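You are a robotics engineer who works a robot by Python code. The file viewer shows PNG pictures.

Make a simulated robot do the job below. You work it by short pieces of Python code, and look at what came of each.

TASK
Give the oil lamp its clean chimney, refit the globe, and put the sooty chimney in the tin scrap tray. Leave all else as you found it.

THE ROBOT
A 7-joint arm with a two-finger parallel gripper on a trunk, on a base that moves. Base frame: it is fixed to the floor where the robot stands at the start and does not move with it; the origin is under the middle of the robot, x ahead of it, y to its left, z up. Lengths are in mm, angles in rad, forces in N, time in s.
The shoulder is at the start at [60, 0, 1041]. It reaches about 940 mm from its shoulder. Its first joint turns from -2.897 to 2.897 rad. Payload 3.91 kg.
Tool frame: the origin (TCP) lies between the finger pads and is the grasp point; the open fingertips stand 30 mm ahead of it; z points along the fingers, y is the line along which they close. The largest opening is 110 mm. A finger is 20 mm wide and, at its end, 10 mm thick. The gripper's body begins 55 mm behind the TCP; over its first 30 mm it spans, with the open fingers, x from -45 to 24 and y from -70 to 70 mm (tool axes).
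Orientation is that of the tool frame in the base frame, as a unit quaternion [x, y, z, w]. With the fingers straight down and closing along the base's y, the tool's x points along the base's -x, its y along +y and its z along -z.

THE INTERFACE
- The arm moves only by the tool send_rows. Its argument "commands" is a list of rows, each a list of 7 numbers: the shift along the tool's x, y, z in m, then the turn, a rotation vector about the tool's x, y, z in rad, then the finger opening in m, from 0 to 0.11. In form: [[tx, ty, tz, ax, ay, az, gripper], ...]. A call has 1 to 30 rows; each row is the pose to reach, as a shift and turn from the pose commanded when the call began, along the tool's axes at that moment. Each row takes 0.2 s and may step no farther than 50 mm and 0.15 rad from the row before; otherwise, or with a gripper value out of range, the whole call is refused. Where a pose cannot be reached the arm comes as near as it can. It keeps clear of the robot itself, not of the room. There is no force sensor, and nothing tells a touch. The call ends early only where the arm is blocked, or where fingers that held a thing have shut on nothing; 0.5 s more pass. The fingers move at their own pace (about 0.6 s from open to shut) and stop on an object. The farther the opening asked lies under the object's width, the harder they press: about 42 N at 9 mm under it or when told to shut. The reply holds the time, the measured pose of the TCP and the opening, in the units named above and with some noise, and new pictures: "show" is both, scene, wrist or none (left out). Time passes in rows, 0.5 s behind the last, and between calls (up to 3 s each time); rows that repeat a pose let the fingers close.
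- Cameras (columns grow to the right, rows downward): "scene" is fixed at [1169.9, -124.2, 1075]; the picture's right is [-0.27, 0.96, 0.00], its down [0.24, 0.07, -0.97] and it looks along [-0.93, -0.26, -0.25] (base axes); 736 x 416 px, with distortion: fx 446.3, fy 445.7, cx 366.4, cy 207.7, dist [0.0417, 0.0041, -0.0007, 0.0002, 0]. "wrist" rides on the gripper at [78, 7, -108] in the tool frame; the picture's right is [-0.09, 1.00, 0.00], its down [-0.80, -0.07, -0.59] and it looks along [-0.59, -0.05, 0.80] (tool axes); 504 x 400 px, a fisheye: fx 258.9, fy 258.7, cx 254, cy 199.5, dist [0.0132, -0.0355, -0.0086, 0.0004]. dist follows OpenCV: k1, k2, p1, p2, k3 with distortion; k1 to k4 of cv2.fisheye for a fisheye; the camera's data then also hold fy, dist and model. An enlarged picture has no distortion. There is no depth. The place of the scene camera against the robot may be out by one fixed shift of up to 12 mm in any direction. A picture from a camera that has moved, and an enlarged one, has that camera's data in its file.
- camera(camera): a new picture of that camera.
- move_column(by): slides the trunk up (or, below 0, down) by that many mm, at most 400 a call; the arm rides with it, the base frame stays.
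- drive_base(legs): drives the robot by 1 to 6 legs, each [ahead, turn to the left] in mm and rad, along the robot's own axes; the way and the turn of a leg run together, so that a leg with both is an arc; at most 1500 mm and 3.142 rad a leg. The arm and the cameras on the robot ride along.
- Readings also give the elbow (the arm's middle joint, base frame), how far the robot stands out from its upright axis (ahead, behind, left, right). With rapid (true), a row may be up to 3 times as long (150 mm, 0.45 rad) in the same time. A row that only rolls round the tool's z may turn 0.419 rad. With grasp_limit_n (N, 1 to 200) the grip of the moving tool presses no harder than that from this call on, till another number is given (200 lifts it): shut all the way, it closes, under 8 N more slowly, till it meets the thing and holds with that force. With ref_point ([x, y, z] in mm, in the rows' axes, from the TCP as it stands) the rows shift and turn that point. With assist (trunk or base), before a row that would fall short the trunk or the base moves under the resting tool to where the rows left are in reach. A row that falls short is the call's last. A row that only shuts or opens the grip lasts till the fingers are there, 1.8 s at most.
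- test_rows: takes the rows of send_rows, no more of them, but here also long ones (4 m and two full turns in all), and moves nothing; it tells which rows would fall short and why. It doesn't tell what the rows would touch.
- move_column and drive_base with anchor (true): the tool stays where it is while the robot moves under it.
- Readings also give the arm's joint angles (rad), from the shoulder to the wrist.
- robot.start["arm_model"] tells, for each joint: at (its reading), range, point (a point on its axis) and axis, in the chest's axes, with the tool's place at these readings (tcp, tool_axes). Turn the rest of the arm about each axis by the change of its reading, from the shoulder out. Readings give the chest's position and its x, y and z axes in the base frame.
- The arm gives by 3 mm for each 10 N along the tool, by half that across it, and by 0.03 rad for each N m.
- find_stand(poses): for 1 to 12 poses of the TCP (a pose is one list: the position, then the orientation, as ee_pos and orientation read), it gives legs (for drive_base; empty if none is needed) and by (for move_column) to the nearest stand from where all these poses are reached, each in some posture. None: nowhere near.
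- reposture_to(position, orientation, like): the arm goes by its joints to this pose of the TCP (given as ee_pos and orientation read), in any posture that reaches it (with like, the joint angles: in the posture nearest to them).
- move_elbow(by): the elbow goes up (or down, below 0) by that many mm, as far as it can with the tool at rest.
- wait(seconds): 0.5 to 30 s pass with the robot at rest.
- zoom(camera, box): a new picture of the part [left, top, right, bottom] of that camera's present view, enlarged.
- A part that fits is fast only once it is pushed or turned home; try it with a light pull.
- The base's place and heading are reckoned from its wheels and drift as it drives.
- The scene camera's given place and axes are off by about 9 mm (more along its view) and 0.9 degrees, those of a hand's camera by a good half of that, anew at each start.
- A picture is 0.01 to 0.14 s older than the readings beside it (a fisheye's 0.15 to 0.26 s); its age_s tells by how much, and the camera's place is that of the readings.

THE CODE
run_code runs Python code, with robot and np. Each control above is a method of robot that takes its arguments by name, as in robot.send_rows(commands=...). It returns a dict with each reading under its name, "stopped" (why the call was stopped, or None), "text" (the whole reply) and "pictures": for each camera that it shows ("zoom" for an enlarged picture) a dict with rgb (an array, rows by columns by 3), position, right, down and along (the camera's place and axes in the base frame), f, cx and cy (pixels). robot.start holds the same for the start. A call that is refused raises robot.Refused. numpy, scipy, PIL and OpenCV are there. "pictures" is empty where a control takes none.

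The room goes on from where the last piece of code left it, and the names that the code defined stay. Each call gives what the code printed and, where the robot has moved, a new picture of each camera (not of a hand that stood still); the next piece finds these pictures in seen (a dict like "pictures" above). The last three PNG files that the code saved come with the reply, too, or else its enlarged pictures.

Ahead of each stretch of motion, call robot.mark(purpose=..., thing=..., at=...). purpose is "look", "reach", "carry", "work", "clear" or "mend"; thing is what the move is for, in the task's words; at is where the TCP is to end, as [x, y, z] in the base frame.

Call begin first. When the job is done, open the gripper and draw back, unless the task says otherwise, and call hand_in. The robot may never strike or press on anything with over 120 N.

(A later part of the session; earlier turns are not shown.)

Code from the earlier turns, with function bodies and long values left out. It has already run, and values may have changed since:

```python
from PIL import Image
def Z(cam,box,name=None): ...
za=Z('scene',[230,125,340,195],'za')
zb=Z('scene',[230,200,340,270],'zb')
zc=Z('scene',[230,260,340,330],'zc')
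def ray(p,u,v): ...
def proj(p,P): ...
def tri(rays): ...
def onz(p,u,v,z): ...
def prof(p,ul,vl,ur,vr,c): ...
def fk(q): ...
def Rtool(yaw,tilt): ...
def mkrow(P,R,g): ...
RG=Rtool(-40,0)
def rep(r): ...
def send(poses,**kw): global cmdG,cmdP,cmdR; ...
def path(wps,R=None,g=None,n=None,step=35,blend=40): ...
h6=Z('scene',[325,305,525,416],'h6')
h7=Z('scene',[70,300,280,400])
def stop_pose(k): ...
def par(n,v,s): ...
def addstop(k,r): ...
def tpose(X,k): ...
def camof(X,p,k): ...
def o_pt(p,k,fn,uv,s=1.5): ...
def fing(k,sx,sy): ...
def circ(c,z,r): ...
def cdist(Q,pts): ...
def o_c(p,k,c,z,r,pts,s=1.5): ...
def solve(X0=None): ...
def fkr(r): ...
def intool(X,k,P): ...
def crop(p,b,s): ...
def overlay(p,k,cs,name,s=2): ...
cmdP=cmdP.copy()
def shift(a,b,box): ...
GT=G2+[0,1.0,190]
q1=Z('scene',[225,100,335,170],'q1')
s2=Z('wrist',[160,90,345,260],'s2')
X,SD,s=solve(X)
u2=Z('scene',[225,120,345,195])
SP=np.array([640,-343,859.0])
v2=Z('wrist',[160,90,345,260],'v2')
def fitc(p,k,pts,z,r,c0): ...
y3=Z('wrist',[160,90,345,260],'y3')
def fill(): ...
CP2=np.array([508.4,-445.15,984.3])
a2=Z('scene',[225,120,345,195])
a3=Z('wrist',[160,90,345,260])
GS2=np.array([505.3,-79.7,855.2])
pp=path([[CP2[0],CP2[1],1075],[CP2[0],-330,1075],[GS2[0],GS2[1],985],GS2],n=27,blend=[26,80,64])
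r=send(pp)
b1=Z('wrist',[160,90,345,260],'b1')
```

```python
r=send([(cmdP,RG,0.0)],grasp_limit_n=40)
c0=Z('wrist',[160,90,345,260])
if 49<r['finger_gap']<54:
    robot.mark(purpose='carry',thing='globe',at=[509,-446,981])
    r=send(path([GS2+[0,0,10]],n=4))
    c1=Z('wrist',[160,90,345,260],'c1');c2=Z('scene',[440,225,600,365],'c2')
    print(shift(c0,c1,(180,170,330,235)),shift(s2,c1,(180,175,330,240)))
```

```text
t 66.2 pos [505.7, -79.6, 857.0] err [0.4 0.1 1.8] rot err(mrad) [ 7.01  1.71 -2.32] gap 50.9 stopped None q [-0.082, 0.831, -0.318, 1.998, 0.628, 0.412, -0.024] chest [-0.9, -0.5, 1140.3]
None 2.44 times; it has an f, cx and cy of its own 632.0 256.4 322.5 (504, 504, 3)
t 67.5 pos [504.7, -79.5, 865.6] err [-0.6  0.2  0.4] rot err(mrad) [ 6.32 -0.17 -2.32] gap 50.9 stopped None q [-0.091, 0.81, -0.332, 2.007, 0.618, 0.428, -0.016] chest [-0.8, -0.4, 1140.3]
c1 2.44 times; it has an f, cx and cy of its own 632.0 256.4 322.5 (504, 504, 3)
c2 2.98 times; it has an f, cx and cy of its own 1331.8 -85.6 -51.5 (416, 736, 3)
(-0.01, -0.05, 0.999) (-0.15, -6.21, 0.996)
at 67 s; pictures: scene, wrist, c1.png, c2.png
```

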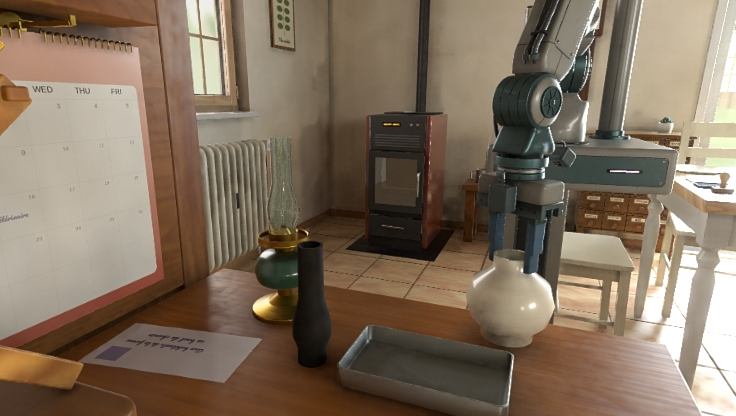

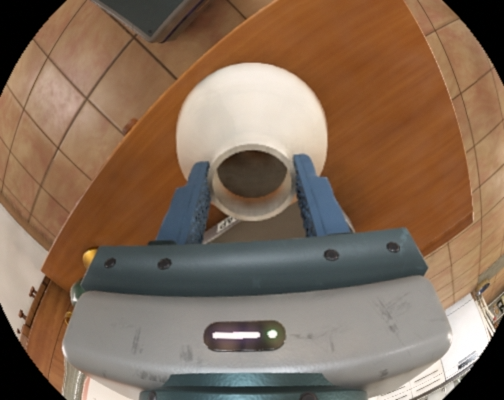

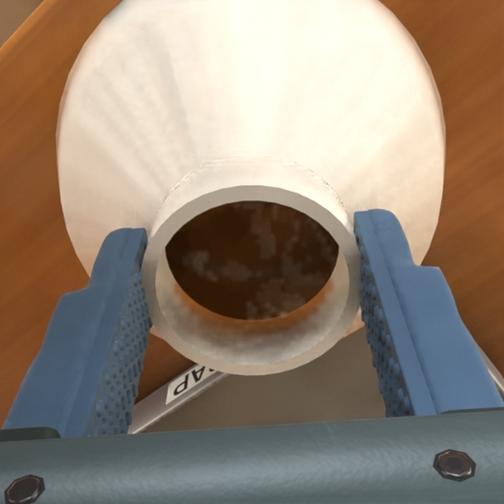

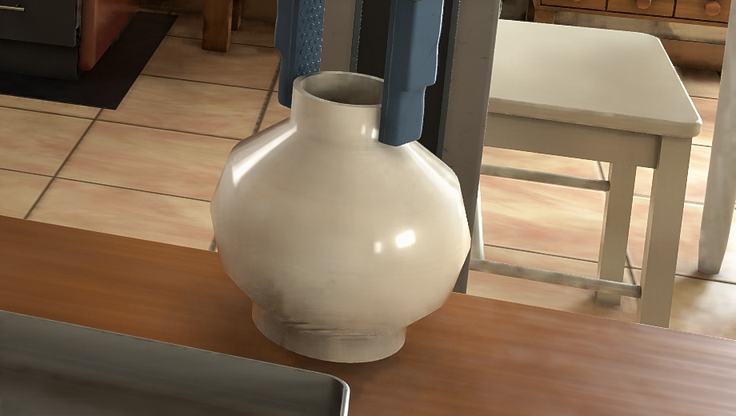

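```python
pp=path([[GS2[0],GS2[1],GT[2]],GT],n=30,blend=160)
r=send(pp);print(fkr(r));addstop(15,r)
```

```text
t 73.9 pos [508.9, -445.2, 1171.9] err [-0.28  0.41  0.  ] rot err(mrad) [ 7.01  1.71 -2.32] gap 50.9 stopped None q [0.485, 0.798, -0.634, 1.012, 0.443, 1.456, -0.316] chest [-0.8, -0.7, 1140.5]
[ 507.96 -445.77 1171.39]
at 74 s; pictures: scene, wrist
```

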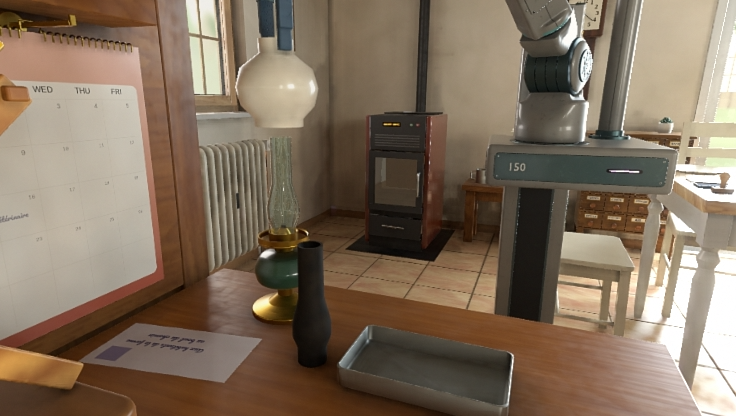

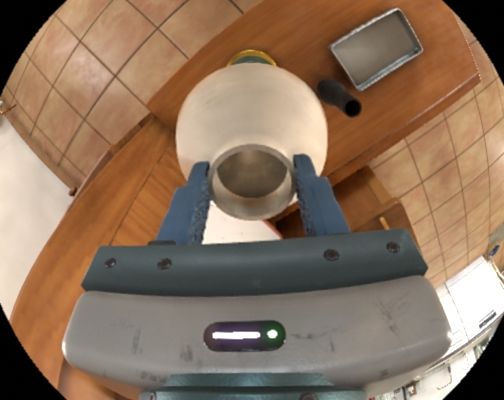

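```python
d1=Z('scene',[225,100,335,170],'d1');d2=Z('wrist',[160,90,345,260]);d3=Z('scene',[215,20,345,170],'d3');d4=Z('wrist',[170,35,335,200],'d4')
print(shift(c1,d2,(180,170,330,235)),shift(q1,d1,(190,80,530,170)))
```

```text
d1 5.95 times; it has an f, cx and cy of its own 2654.4 879.7 639.4 (416, 736, 3)
None 2.44 times; it has an f, cx and cy of its own 632.0 256.4 322.5 (504, 504, 3)
d3 2.79 times; it has an f, cx and cy of its own 1247.2 608.1 520.7 (416, 736, 3)
d4 2.50 times; it has an f, cx and cy of its own 648.1 256.7 502.5 (504, 504, 3)
(0.09, -0.36, 0.938) (3.34, 9.99, 0.989)
at 74 s; pictures: d1.png, d3.png, d4.png
```

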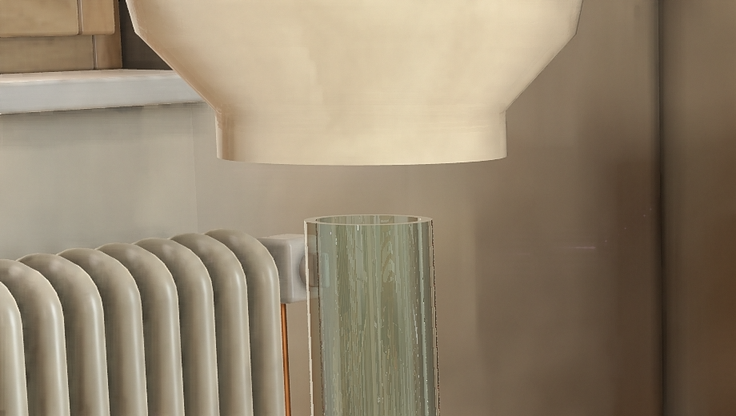

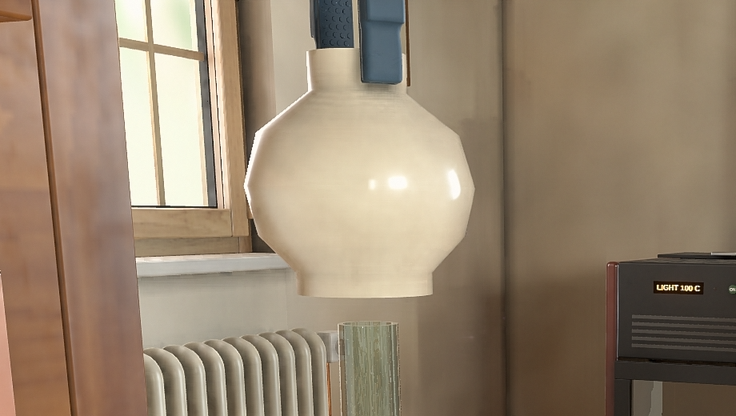

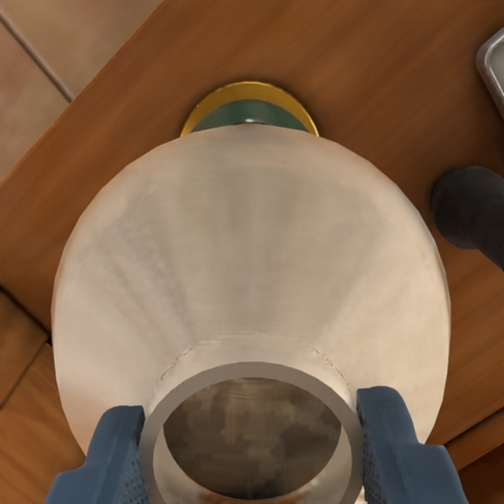

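```python
print('globe bottom',prof(camof(X,d1,None),217,158,507,156,X['L']))
r=send(path([[509.0,-445.4,999]],n=17));print(fkr(r));addstop(16,r)
```

```text
globe bottom dia 75.7 off -0.3 z 1028.9
t 77.7 pos [508.2, -446.7, 997.4] err [-0.8 -1.3 -1.6] rot err(mrad) [ 7.01  1.71 -2.32] gap 50.9 stopped None q [0.469, 0.946, -0.576, 1.258, 0.524, 1.089, -0.394] chest [-0.8, -0.7, 1140.9]
[ 507.33 -445.23  997.99]
at 78 s; pictures: scene, wrist
```

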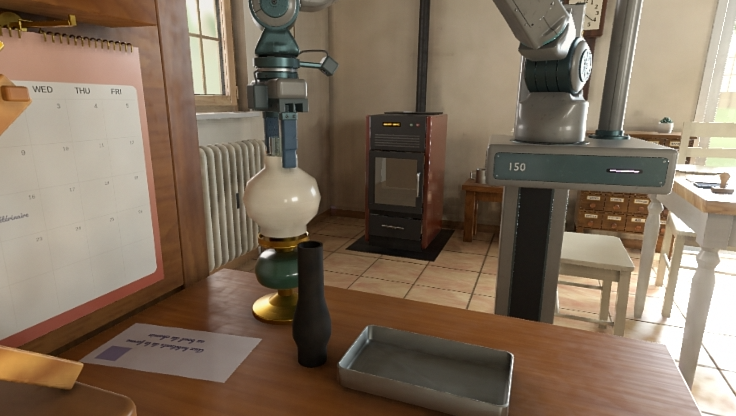

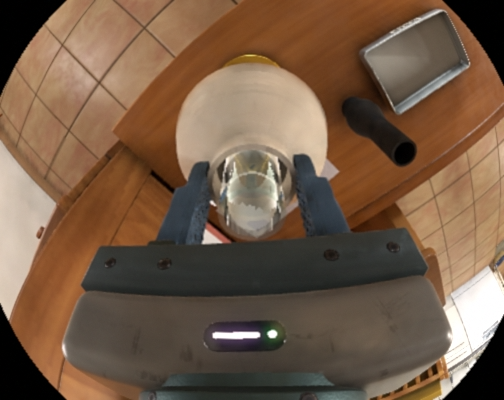

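```python
e1=Z('scene',[230,200,340,270],'e1');e2=Z('wrist',[160,90,345,260],'e2');e3=Z('scene',[225,120,345,195],'e3')
print(shift(d2,e2,(180,170,330,205)))
```

```text
e1 5.94 times; it has an f, cx and cy of its own 2651.4 849.8 45.6 (416, 736, 3)
e2 2.44 times; it has an f, cx and cy of its own 632.0 256.4 322.5 (504, 504, 3)
e3 5.55 times; it has an f, cx and cy of its own 2475.8 817.9 486.1 (416, 736, 3)
(-0.46, 0.31, 0.829)
at 78 s; pictures: e1.png, e2.png, e3.png
```

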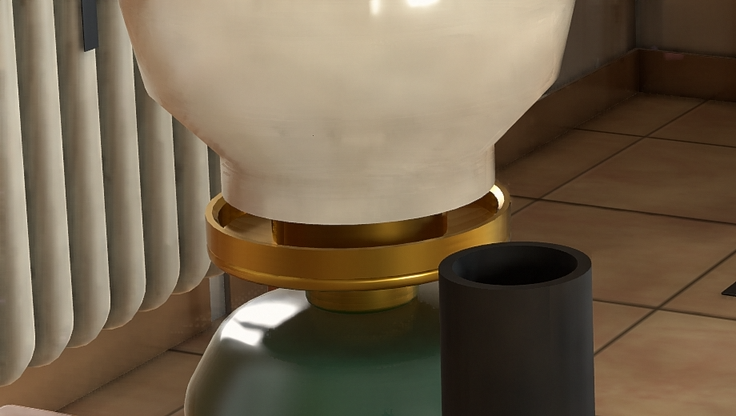

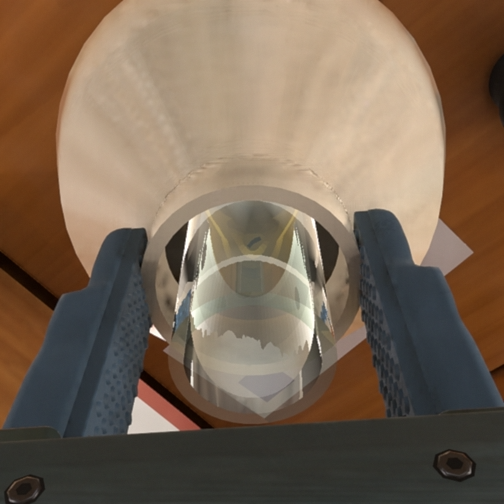

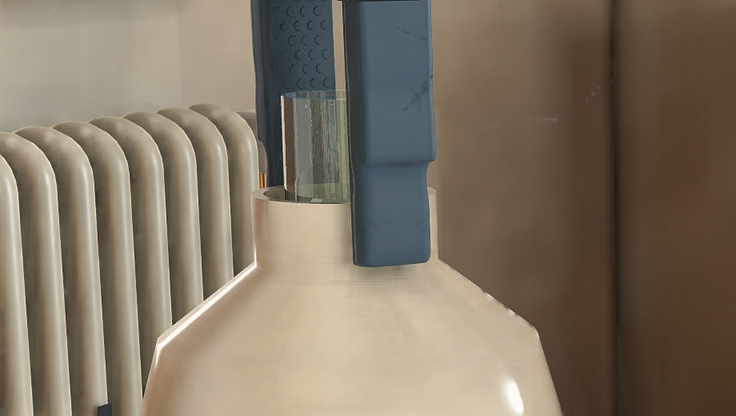

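```python
r=send(path([[509.25,-445.75,996],[509.25,-445.75,981.5]],n=7,blend=1));print(fkr(r));addstop(17,r)
```

```text
t 79.2 pos [507.1, -444.5, 983.7] err [-2.15  1.25  2.2 ] rot err(mrad) [ 7.01  1.71 -2.32] gap 50.9 stopped None q [0.459, 0.974, -0.595, 1.258, 0.557, 1.077, -0.414] chest [-0.9, -0.0, 1140.9]
[ 508.58 -445.35  984.26]
at 79 s; pictures: scene, wrist
```

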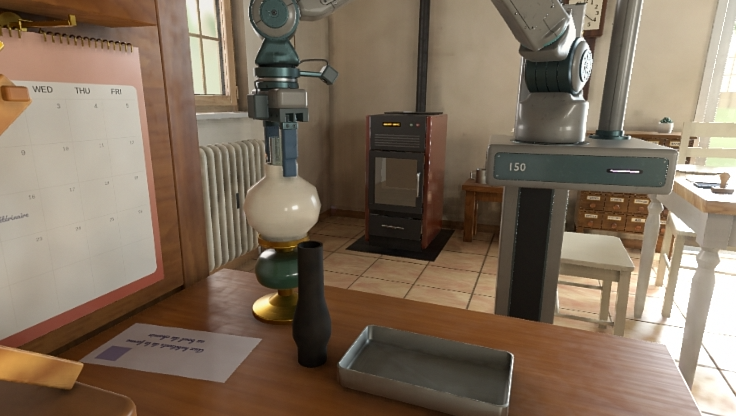

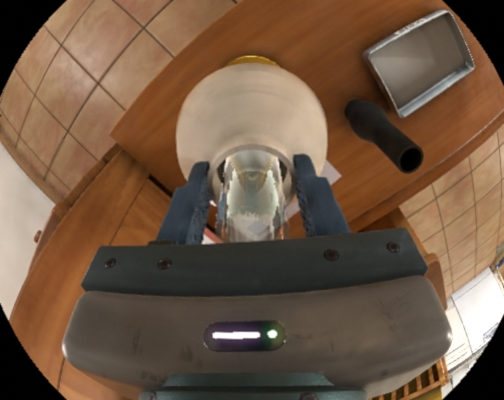

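```python
f1=Z('scene',[230,200,340,270]);f3=Z('scene',[230,125,340,195]);f2=Z('wrist',[160,90,345,260],'f2')
Image.fromarray(np.vstack([zb['rgb'],f1['rgb']])).save('cmp.png')
Image.fromarray(np.vstack([za['rgb'],f3['rgb']])).save('cmp2.png')
print(shift(zb,f1,(500,10,600,180)),shift(za,f3,(460,300,580,410)),shift(e2,f2,(180,170,330,205)))
```

```text
None 5.94 times; it has an f, cx and cy of its own 2651.4 849.8 45.6 (416, 736, 3)
None 5.95 times; it has an f, cx and cy of its own 2654.4 850.4 491.2 (416, 736, 3)
f2 2.44 times; it has an f, cx and cy of its own 632.0 256.4 322.5 (504, 504, 3)
(0.93, 0.64, 0.995) (2.22, 0.6, 0.995) (0.03, 0.02, 0.952)
at 79 s; pictures: f2.png, cmp.png, cmp2.png
```

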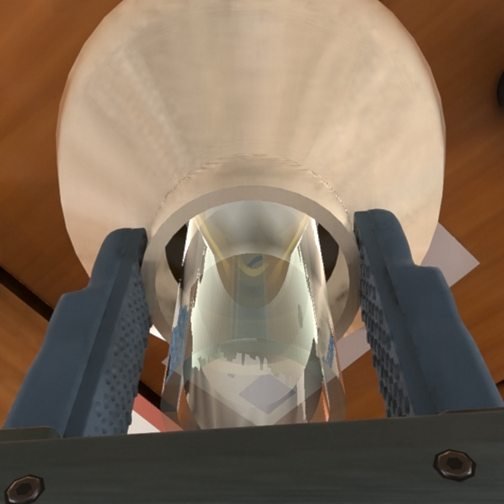

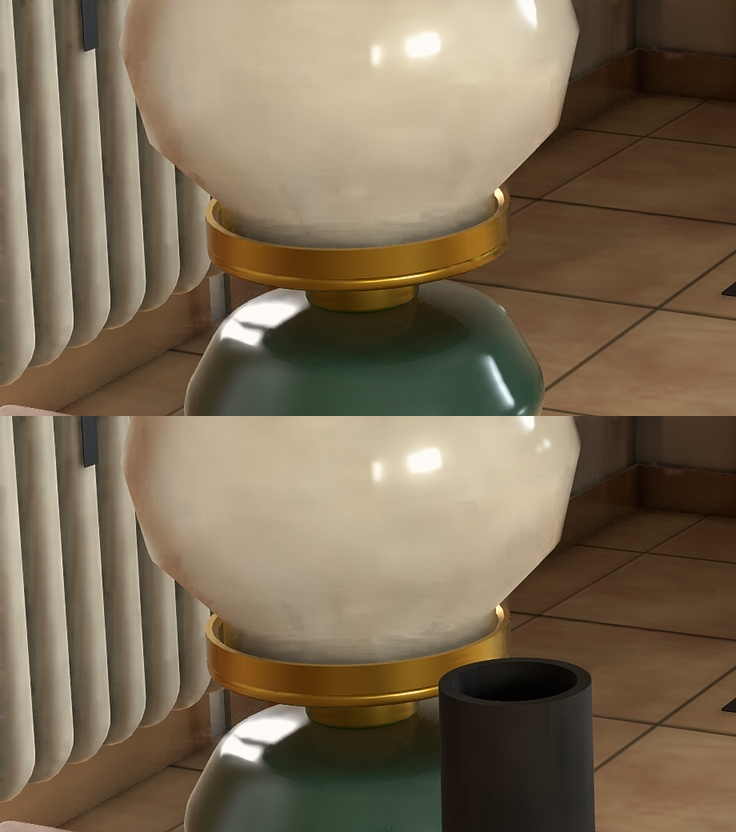

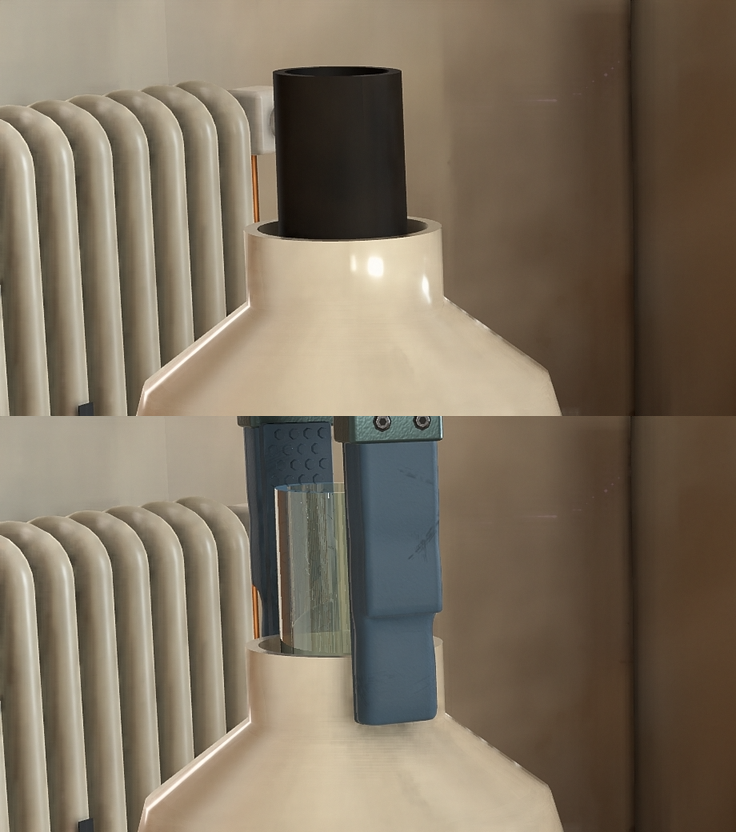

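```python
robot.mark(purpose='clear',thing='globe',at=[509,-446,985])
U=cmdP+[0,0,3.0]
r=send([(U,RG,0.0),(U,RG,0.072)])
if r['finger_gap']>68:
    SP2=SP+[0,0,0.5]
    robot.mark(purpose='reach',thing='sooty chimney',at=SP2.tolist())
    r=send(path([[U[0],U[1],1078],[SP[0],SP[1],1078],SP2],n=23,blend=[28,65]));print(fkr(r));addstop(18,r)
```

```text
t 80.0 pos [508.4, -445.9, 983.6] err [-0.85 -0.15 -0.9 ] rot err(mrad) [ 1.88 -0.68 -2.32] gap 71.8 stopped None q [0.457, 0.972, -0.595, 1.262, 0.555, 1.072, -0.412] chest [-0.6, 1.4, 1140.3]
t 85.0 pos [639.7, -344.7, 858.9] err [-0.3 -1.7 -0.6] rot err(mrad) [ 1.88 -0.68 -2.32] gap 71.8 stopped None q [0.311, 1.264, -0.508, 0.993, 0.581, 1.012, -0.113] chest [-0.5, 1.6, 1140.1]
[ 638.55 -344.    858.78]
at 85 s; pictures: scene, wrist
```

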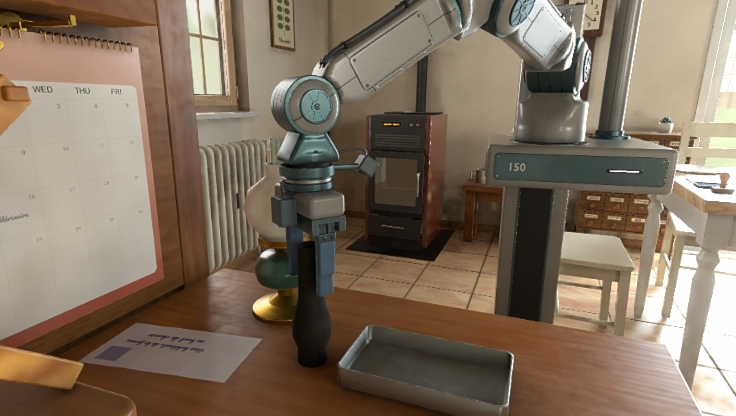

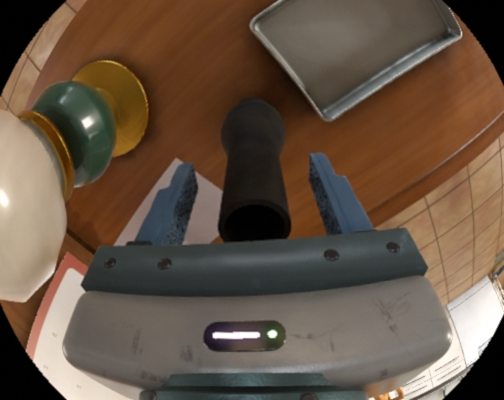

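```python
fill()
i1=Z('wrist',[160,90,345,260],'i1');i2=Z('wrist',[235,0,475,135],'i2');i3=Z('scene',[325,305,525,416],'i3')
print(shift(v2,i1,(185,315,325,410)),shift(h6,i3,(30,60,720,400)))
```

```text
i1 2.44 times; it has an f, cx and cy of its own 632.0 256.4 322.5 (504, 504, 3)
i2 0.87 times; it has an f, cx and cy of its own 225.2 20.9 482.7 (504, 504, 3)
i3 3.70 times; it has an f, cx and cy of its own 1652.5 152.9 -354.1 (416, 736, 3)
(5.18, -8.85, 0.99) (0.01, -0.01, 0.995)
at 85 s; pictures: i1.png, i2.png, i3.png
```

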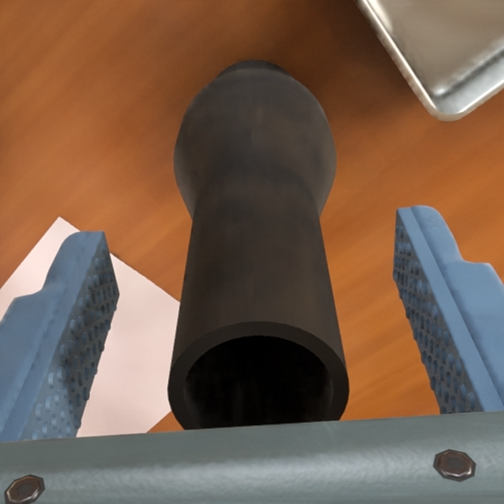

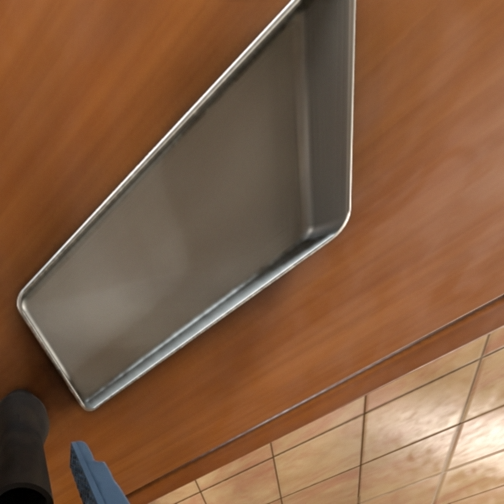

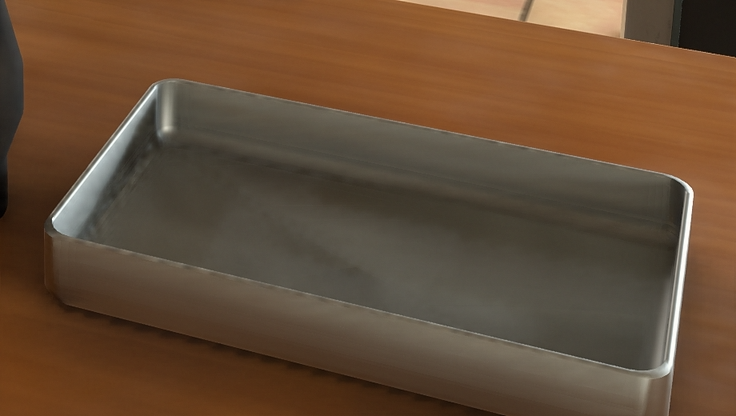

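```python
r=send([(cmdP,RG,0.0)],grasp_limit_n=30)
j0=Z('wrist',[160,90,345,260])
if 30<r['finger_gap']<36:
    TP=np.array([638,-185,861.0])
    robot.mark(purpose='carry',thing='sooty chimney',at=TP.tolist())
    r=send(path([[SP[0],SP[1],922],[TP[0],TP[1],922],TP],n=20,blend=28));print(fkr(r));addstop(19,r)
```

```text
t 87.1 pos [639.3, -344.0, 857.9] err [-0.7 -1.  -1.6] rot err(mrad) [ 1.88 -0.68 -2.32] gap 33.7 stopped None q [0.311, 1.264, -0.506, 0.993, 0.581, 1.011, -0.115] chest [-0.5, 1.6, 1140.0]
None 2.44 times; it has an f, cx and cy of its own 632.0 256.4 322.5 (504, 504, 3)
t 91.3 pos [638.1, -185.3, 862.2] err [ 0.1 -0.3  1.2] rot err(mrad) [ 1.88 -0.68 -2.32] gap 34.1 stopped None q [0.009, 1.101, -0.503, 1.381, 0.63, 0.824, -0.014] chest [-0.3, 1.0, 1140.8]
[ 637.29 -184.96  862.15]
at 91 s; pictures: scene, wrist, 166_zoom.png
```

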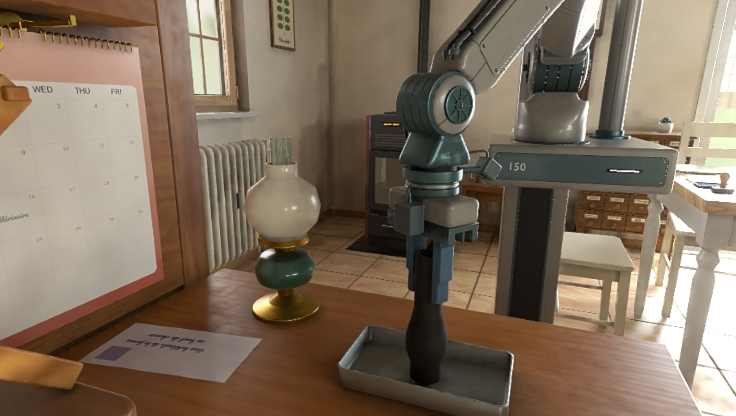

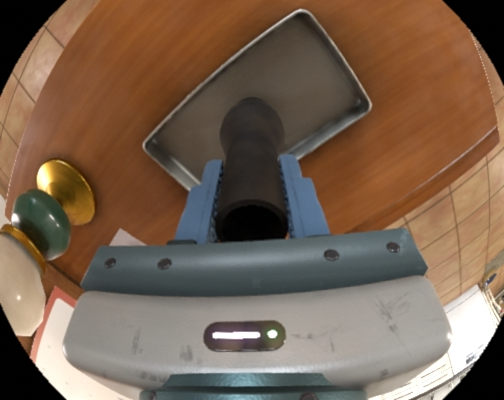

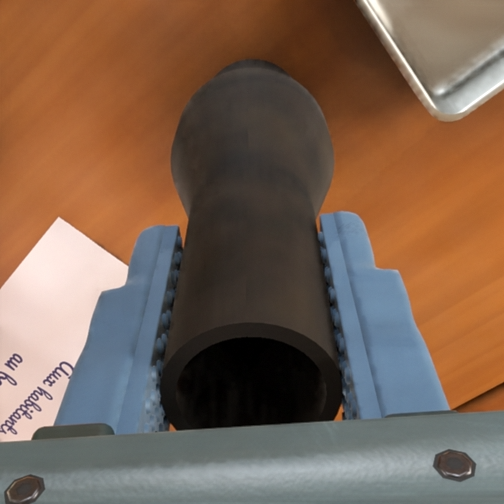

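```python
fill()
j1=Z('wrist',[160,90,345,260],'j1');j2=Z('scene',[375,330,475,395],'j2')
print(shift(j0,j1,(185,305,325,400)))
```

```text
j1 2.44 times; it has an f, cx and cy of its own 632.0 256.4 322.5 (504, 504, 3)
j2 6.45 times; it has an f, cx and cy of its own 2878.6 -7.8 -786.1 (416, 736, 3)
(0.32, -0.11, 0.99)
at 91 s; pictures: j1.png, j2.png
```

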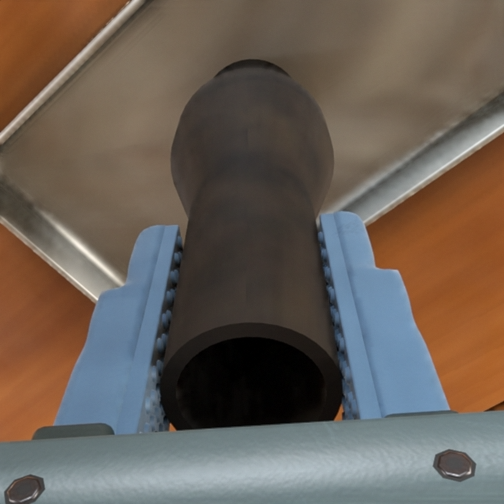

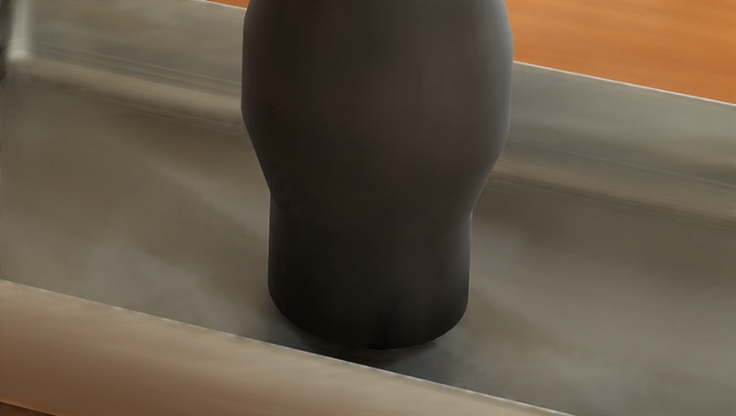

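```python
END=np.array([540,-160,1020.])
robot.mark(purpose='clear',thing='sooty chimney',at=END.tolist())
r=send([(cmdP,RG,0.085)])
if r['finger_gap']>75:
    r=send(path([[TP[0],TP[1],990],END],n=11,blend=55))
```

```text
t 92.3 pos [638.8, -185.5, 859.8] err [ 0.8 -0.5 -1.2] rot err(mrad) [ 2.05  5.64 -2.32] gap 85.1 stopped None q [0.009, 1.107, -0.503, 1.377, 0.628, 0.826, -0.01] chest [0.2, 0.9, 1140.6]
t 94.9 pos [540.3, -160.0, 1020.2] err [0.3 0.  0.2] rot err(mrad) [ 0.68  1.88 -2.32] gap 85.1 stopped None q [-0.155, 0.642, -0.646, 1.805, 0.496, 0.864, -0.024] chest [0.1, -0.0, 1141.6]
at 95 s; pictures: scene, wrist
```

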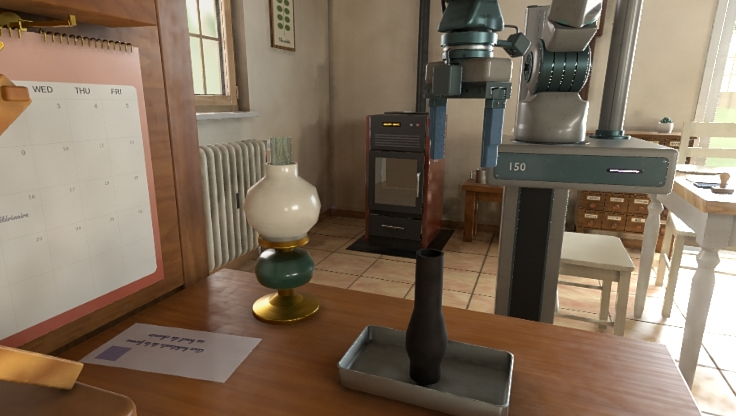

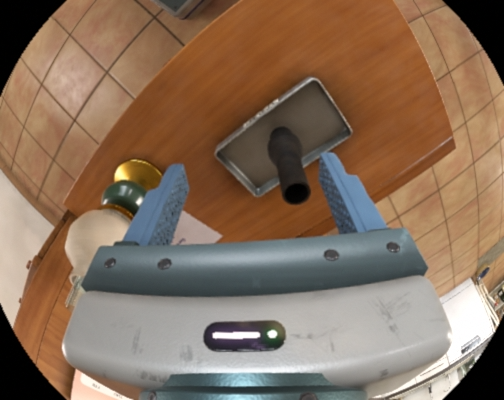

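```python
l1=Z('scene',[200,120,380,330],'l1');l2=Z('scene',[320,225,540,415],'l2');l3=Z('scene',[230,125,340,195],'l3')
l4=Z('scene',[230,200,340,270]);l5=Z('scene',[230,260,340,330]);l6=Z('scene',[70,300,280,400]);l7=Z('scene',[325,305,525,416])
print('globe',shift(zb,l4,(110,10,600,300)),shift(za,l3,(230,245,580,410)),'lamp',shift(zc,l5,(160,100,590,400)),'letter',shift(h7,l6,(70,100,690,335)),'tray',shift(h6,l7,(30,60,250,330)))
```

```text
l1 1.98 times; it has an f, cx and cy of its own 885.1 518.5 173.7 (416, 736, 3)
l2 2.21 times; it has an f, cx and cy of its own 984.4 228.9 -38.1 (416, 736, 3)
l3 5.95 times; it has an f, cx and cy of its own 2654.4 850.4 491.2 (416, 736, 3)
None 5.94 times; it has an f, cx and cy of its own 2651.4 849.8 45.6 (416, 736, 3)
None 5.95 times; it has an f, cx and cy of its own 2654.4 850.1 -310.3 (416, 736, 3)
None 3.59 times; it has an f, cx and cy of its own 1602.2 1043.3 -297.7 (416, 736, 3)
None 3.70 times; it has an f, cx and cy of its own 1652.5 152.9 -354.1 (416, 736, 3)
globe (0.24, 0.09, 0.992) (1.31, 0.07, 0.996) lamp (-0.01, -0.0, 0.995) letter (0.0, 0.0, 0.998) tray (0.0, -0.05, 0.936)
at 95 s; pictures: l1.png, l2.png, l3.png
```

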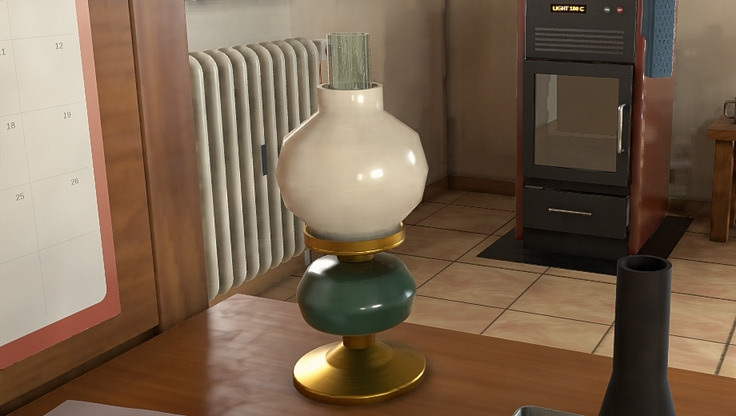

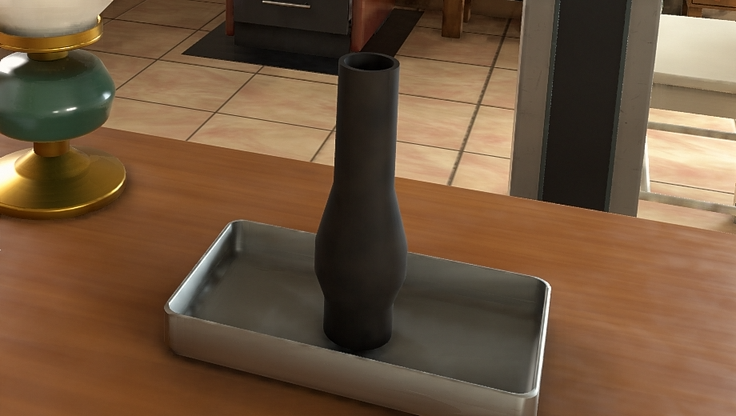

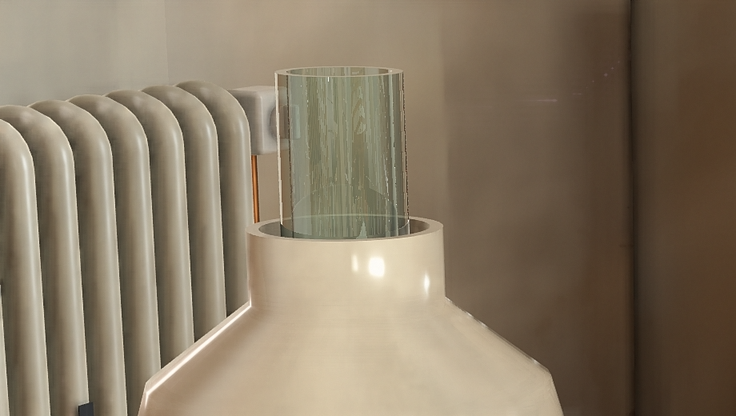

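Request:
hand_in()

```text
Handed in.
```

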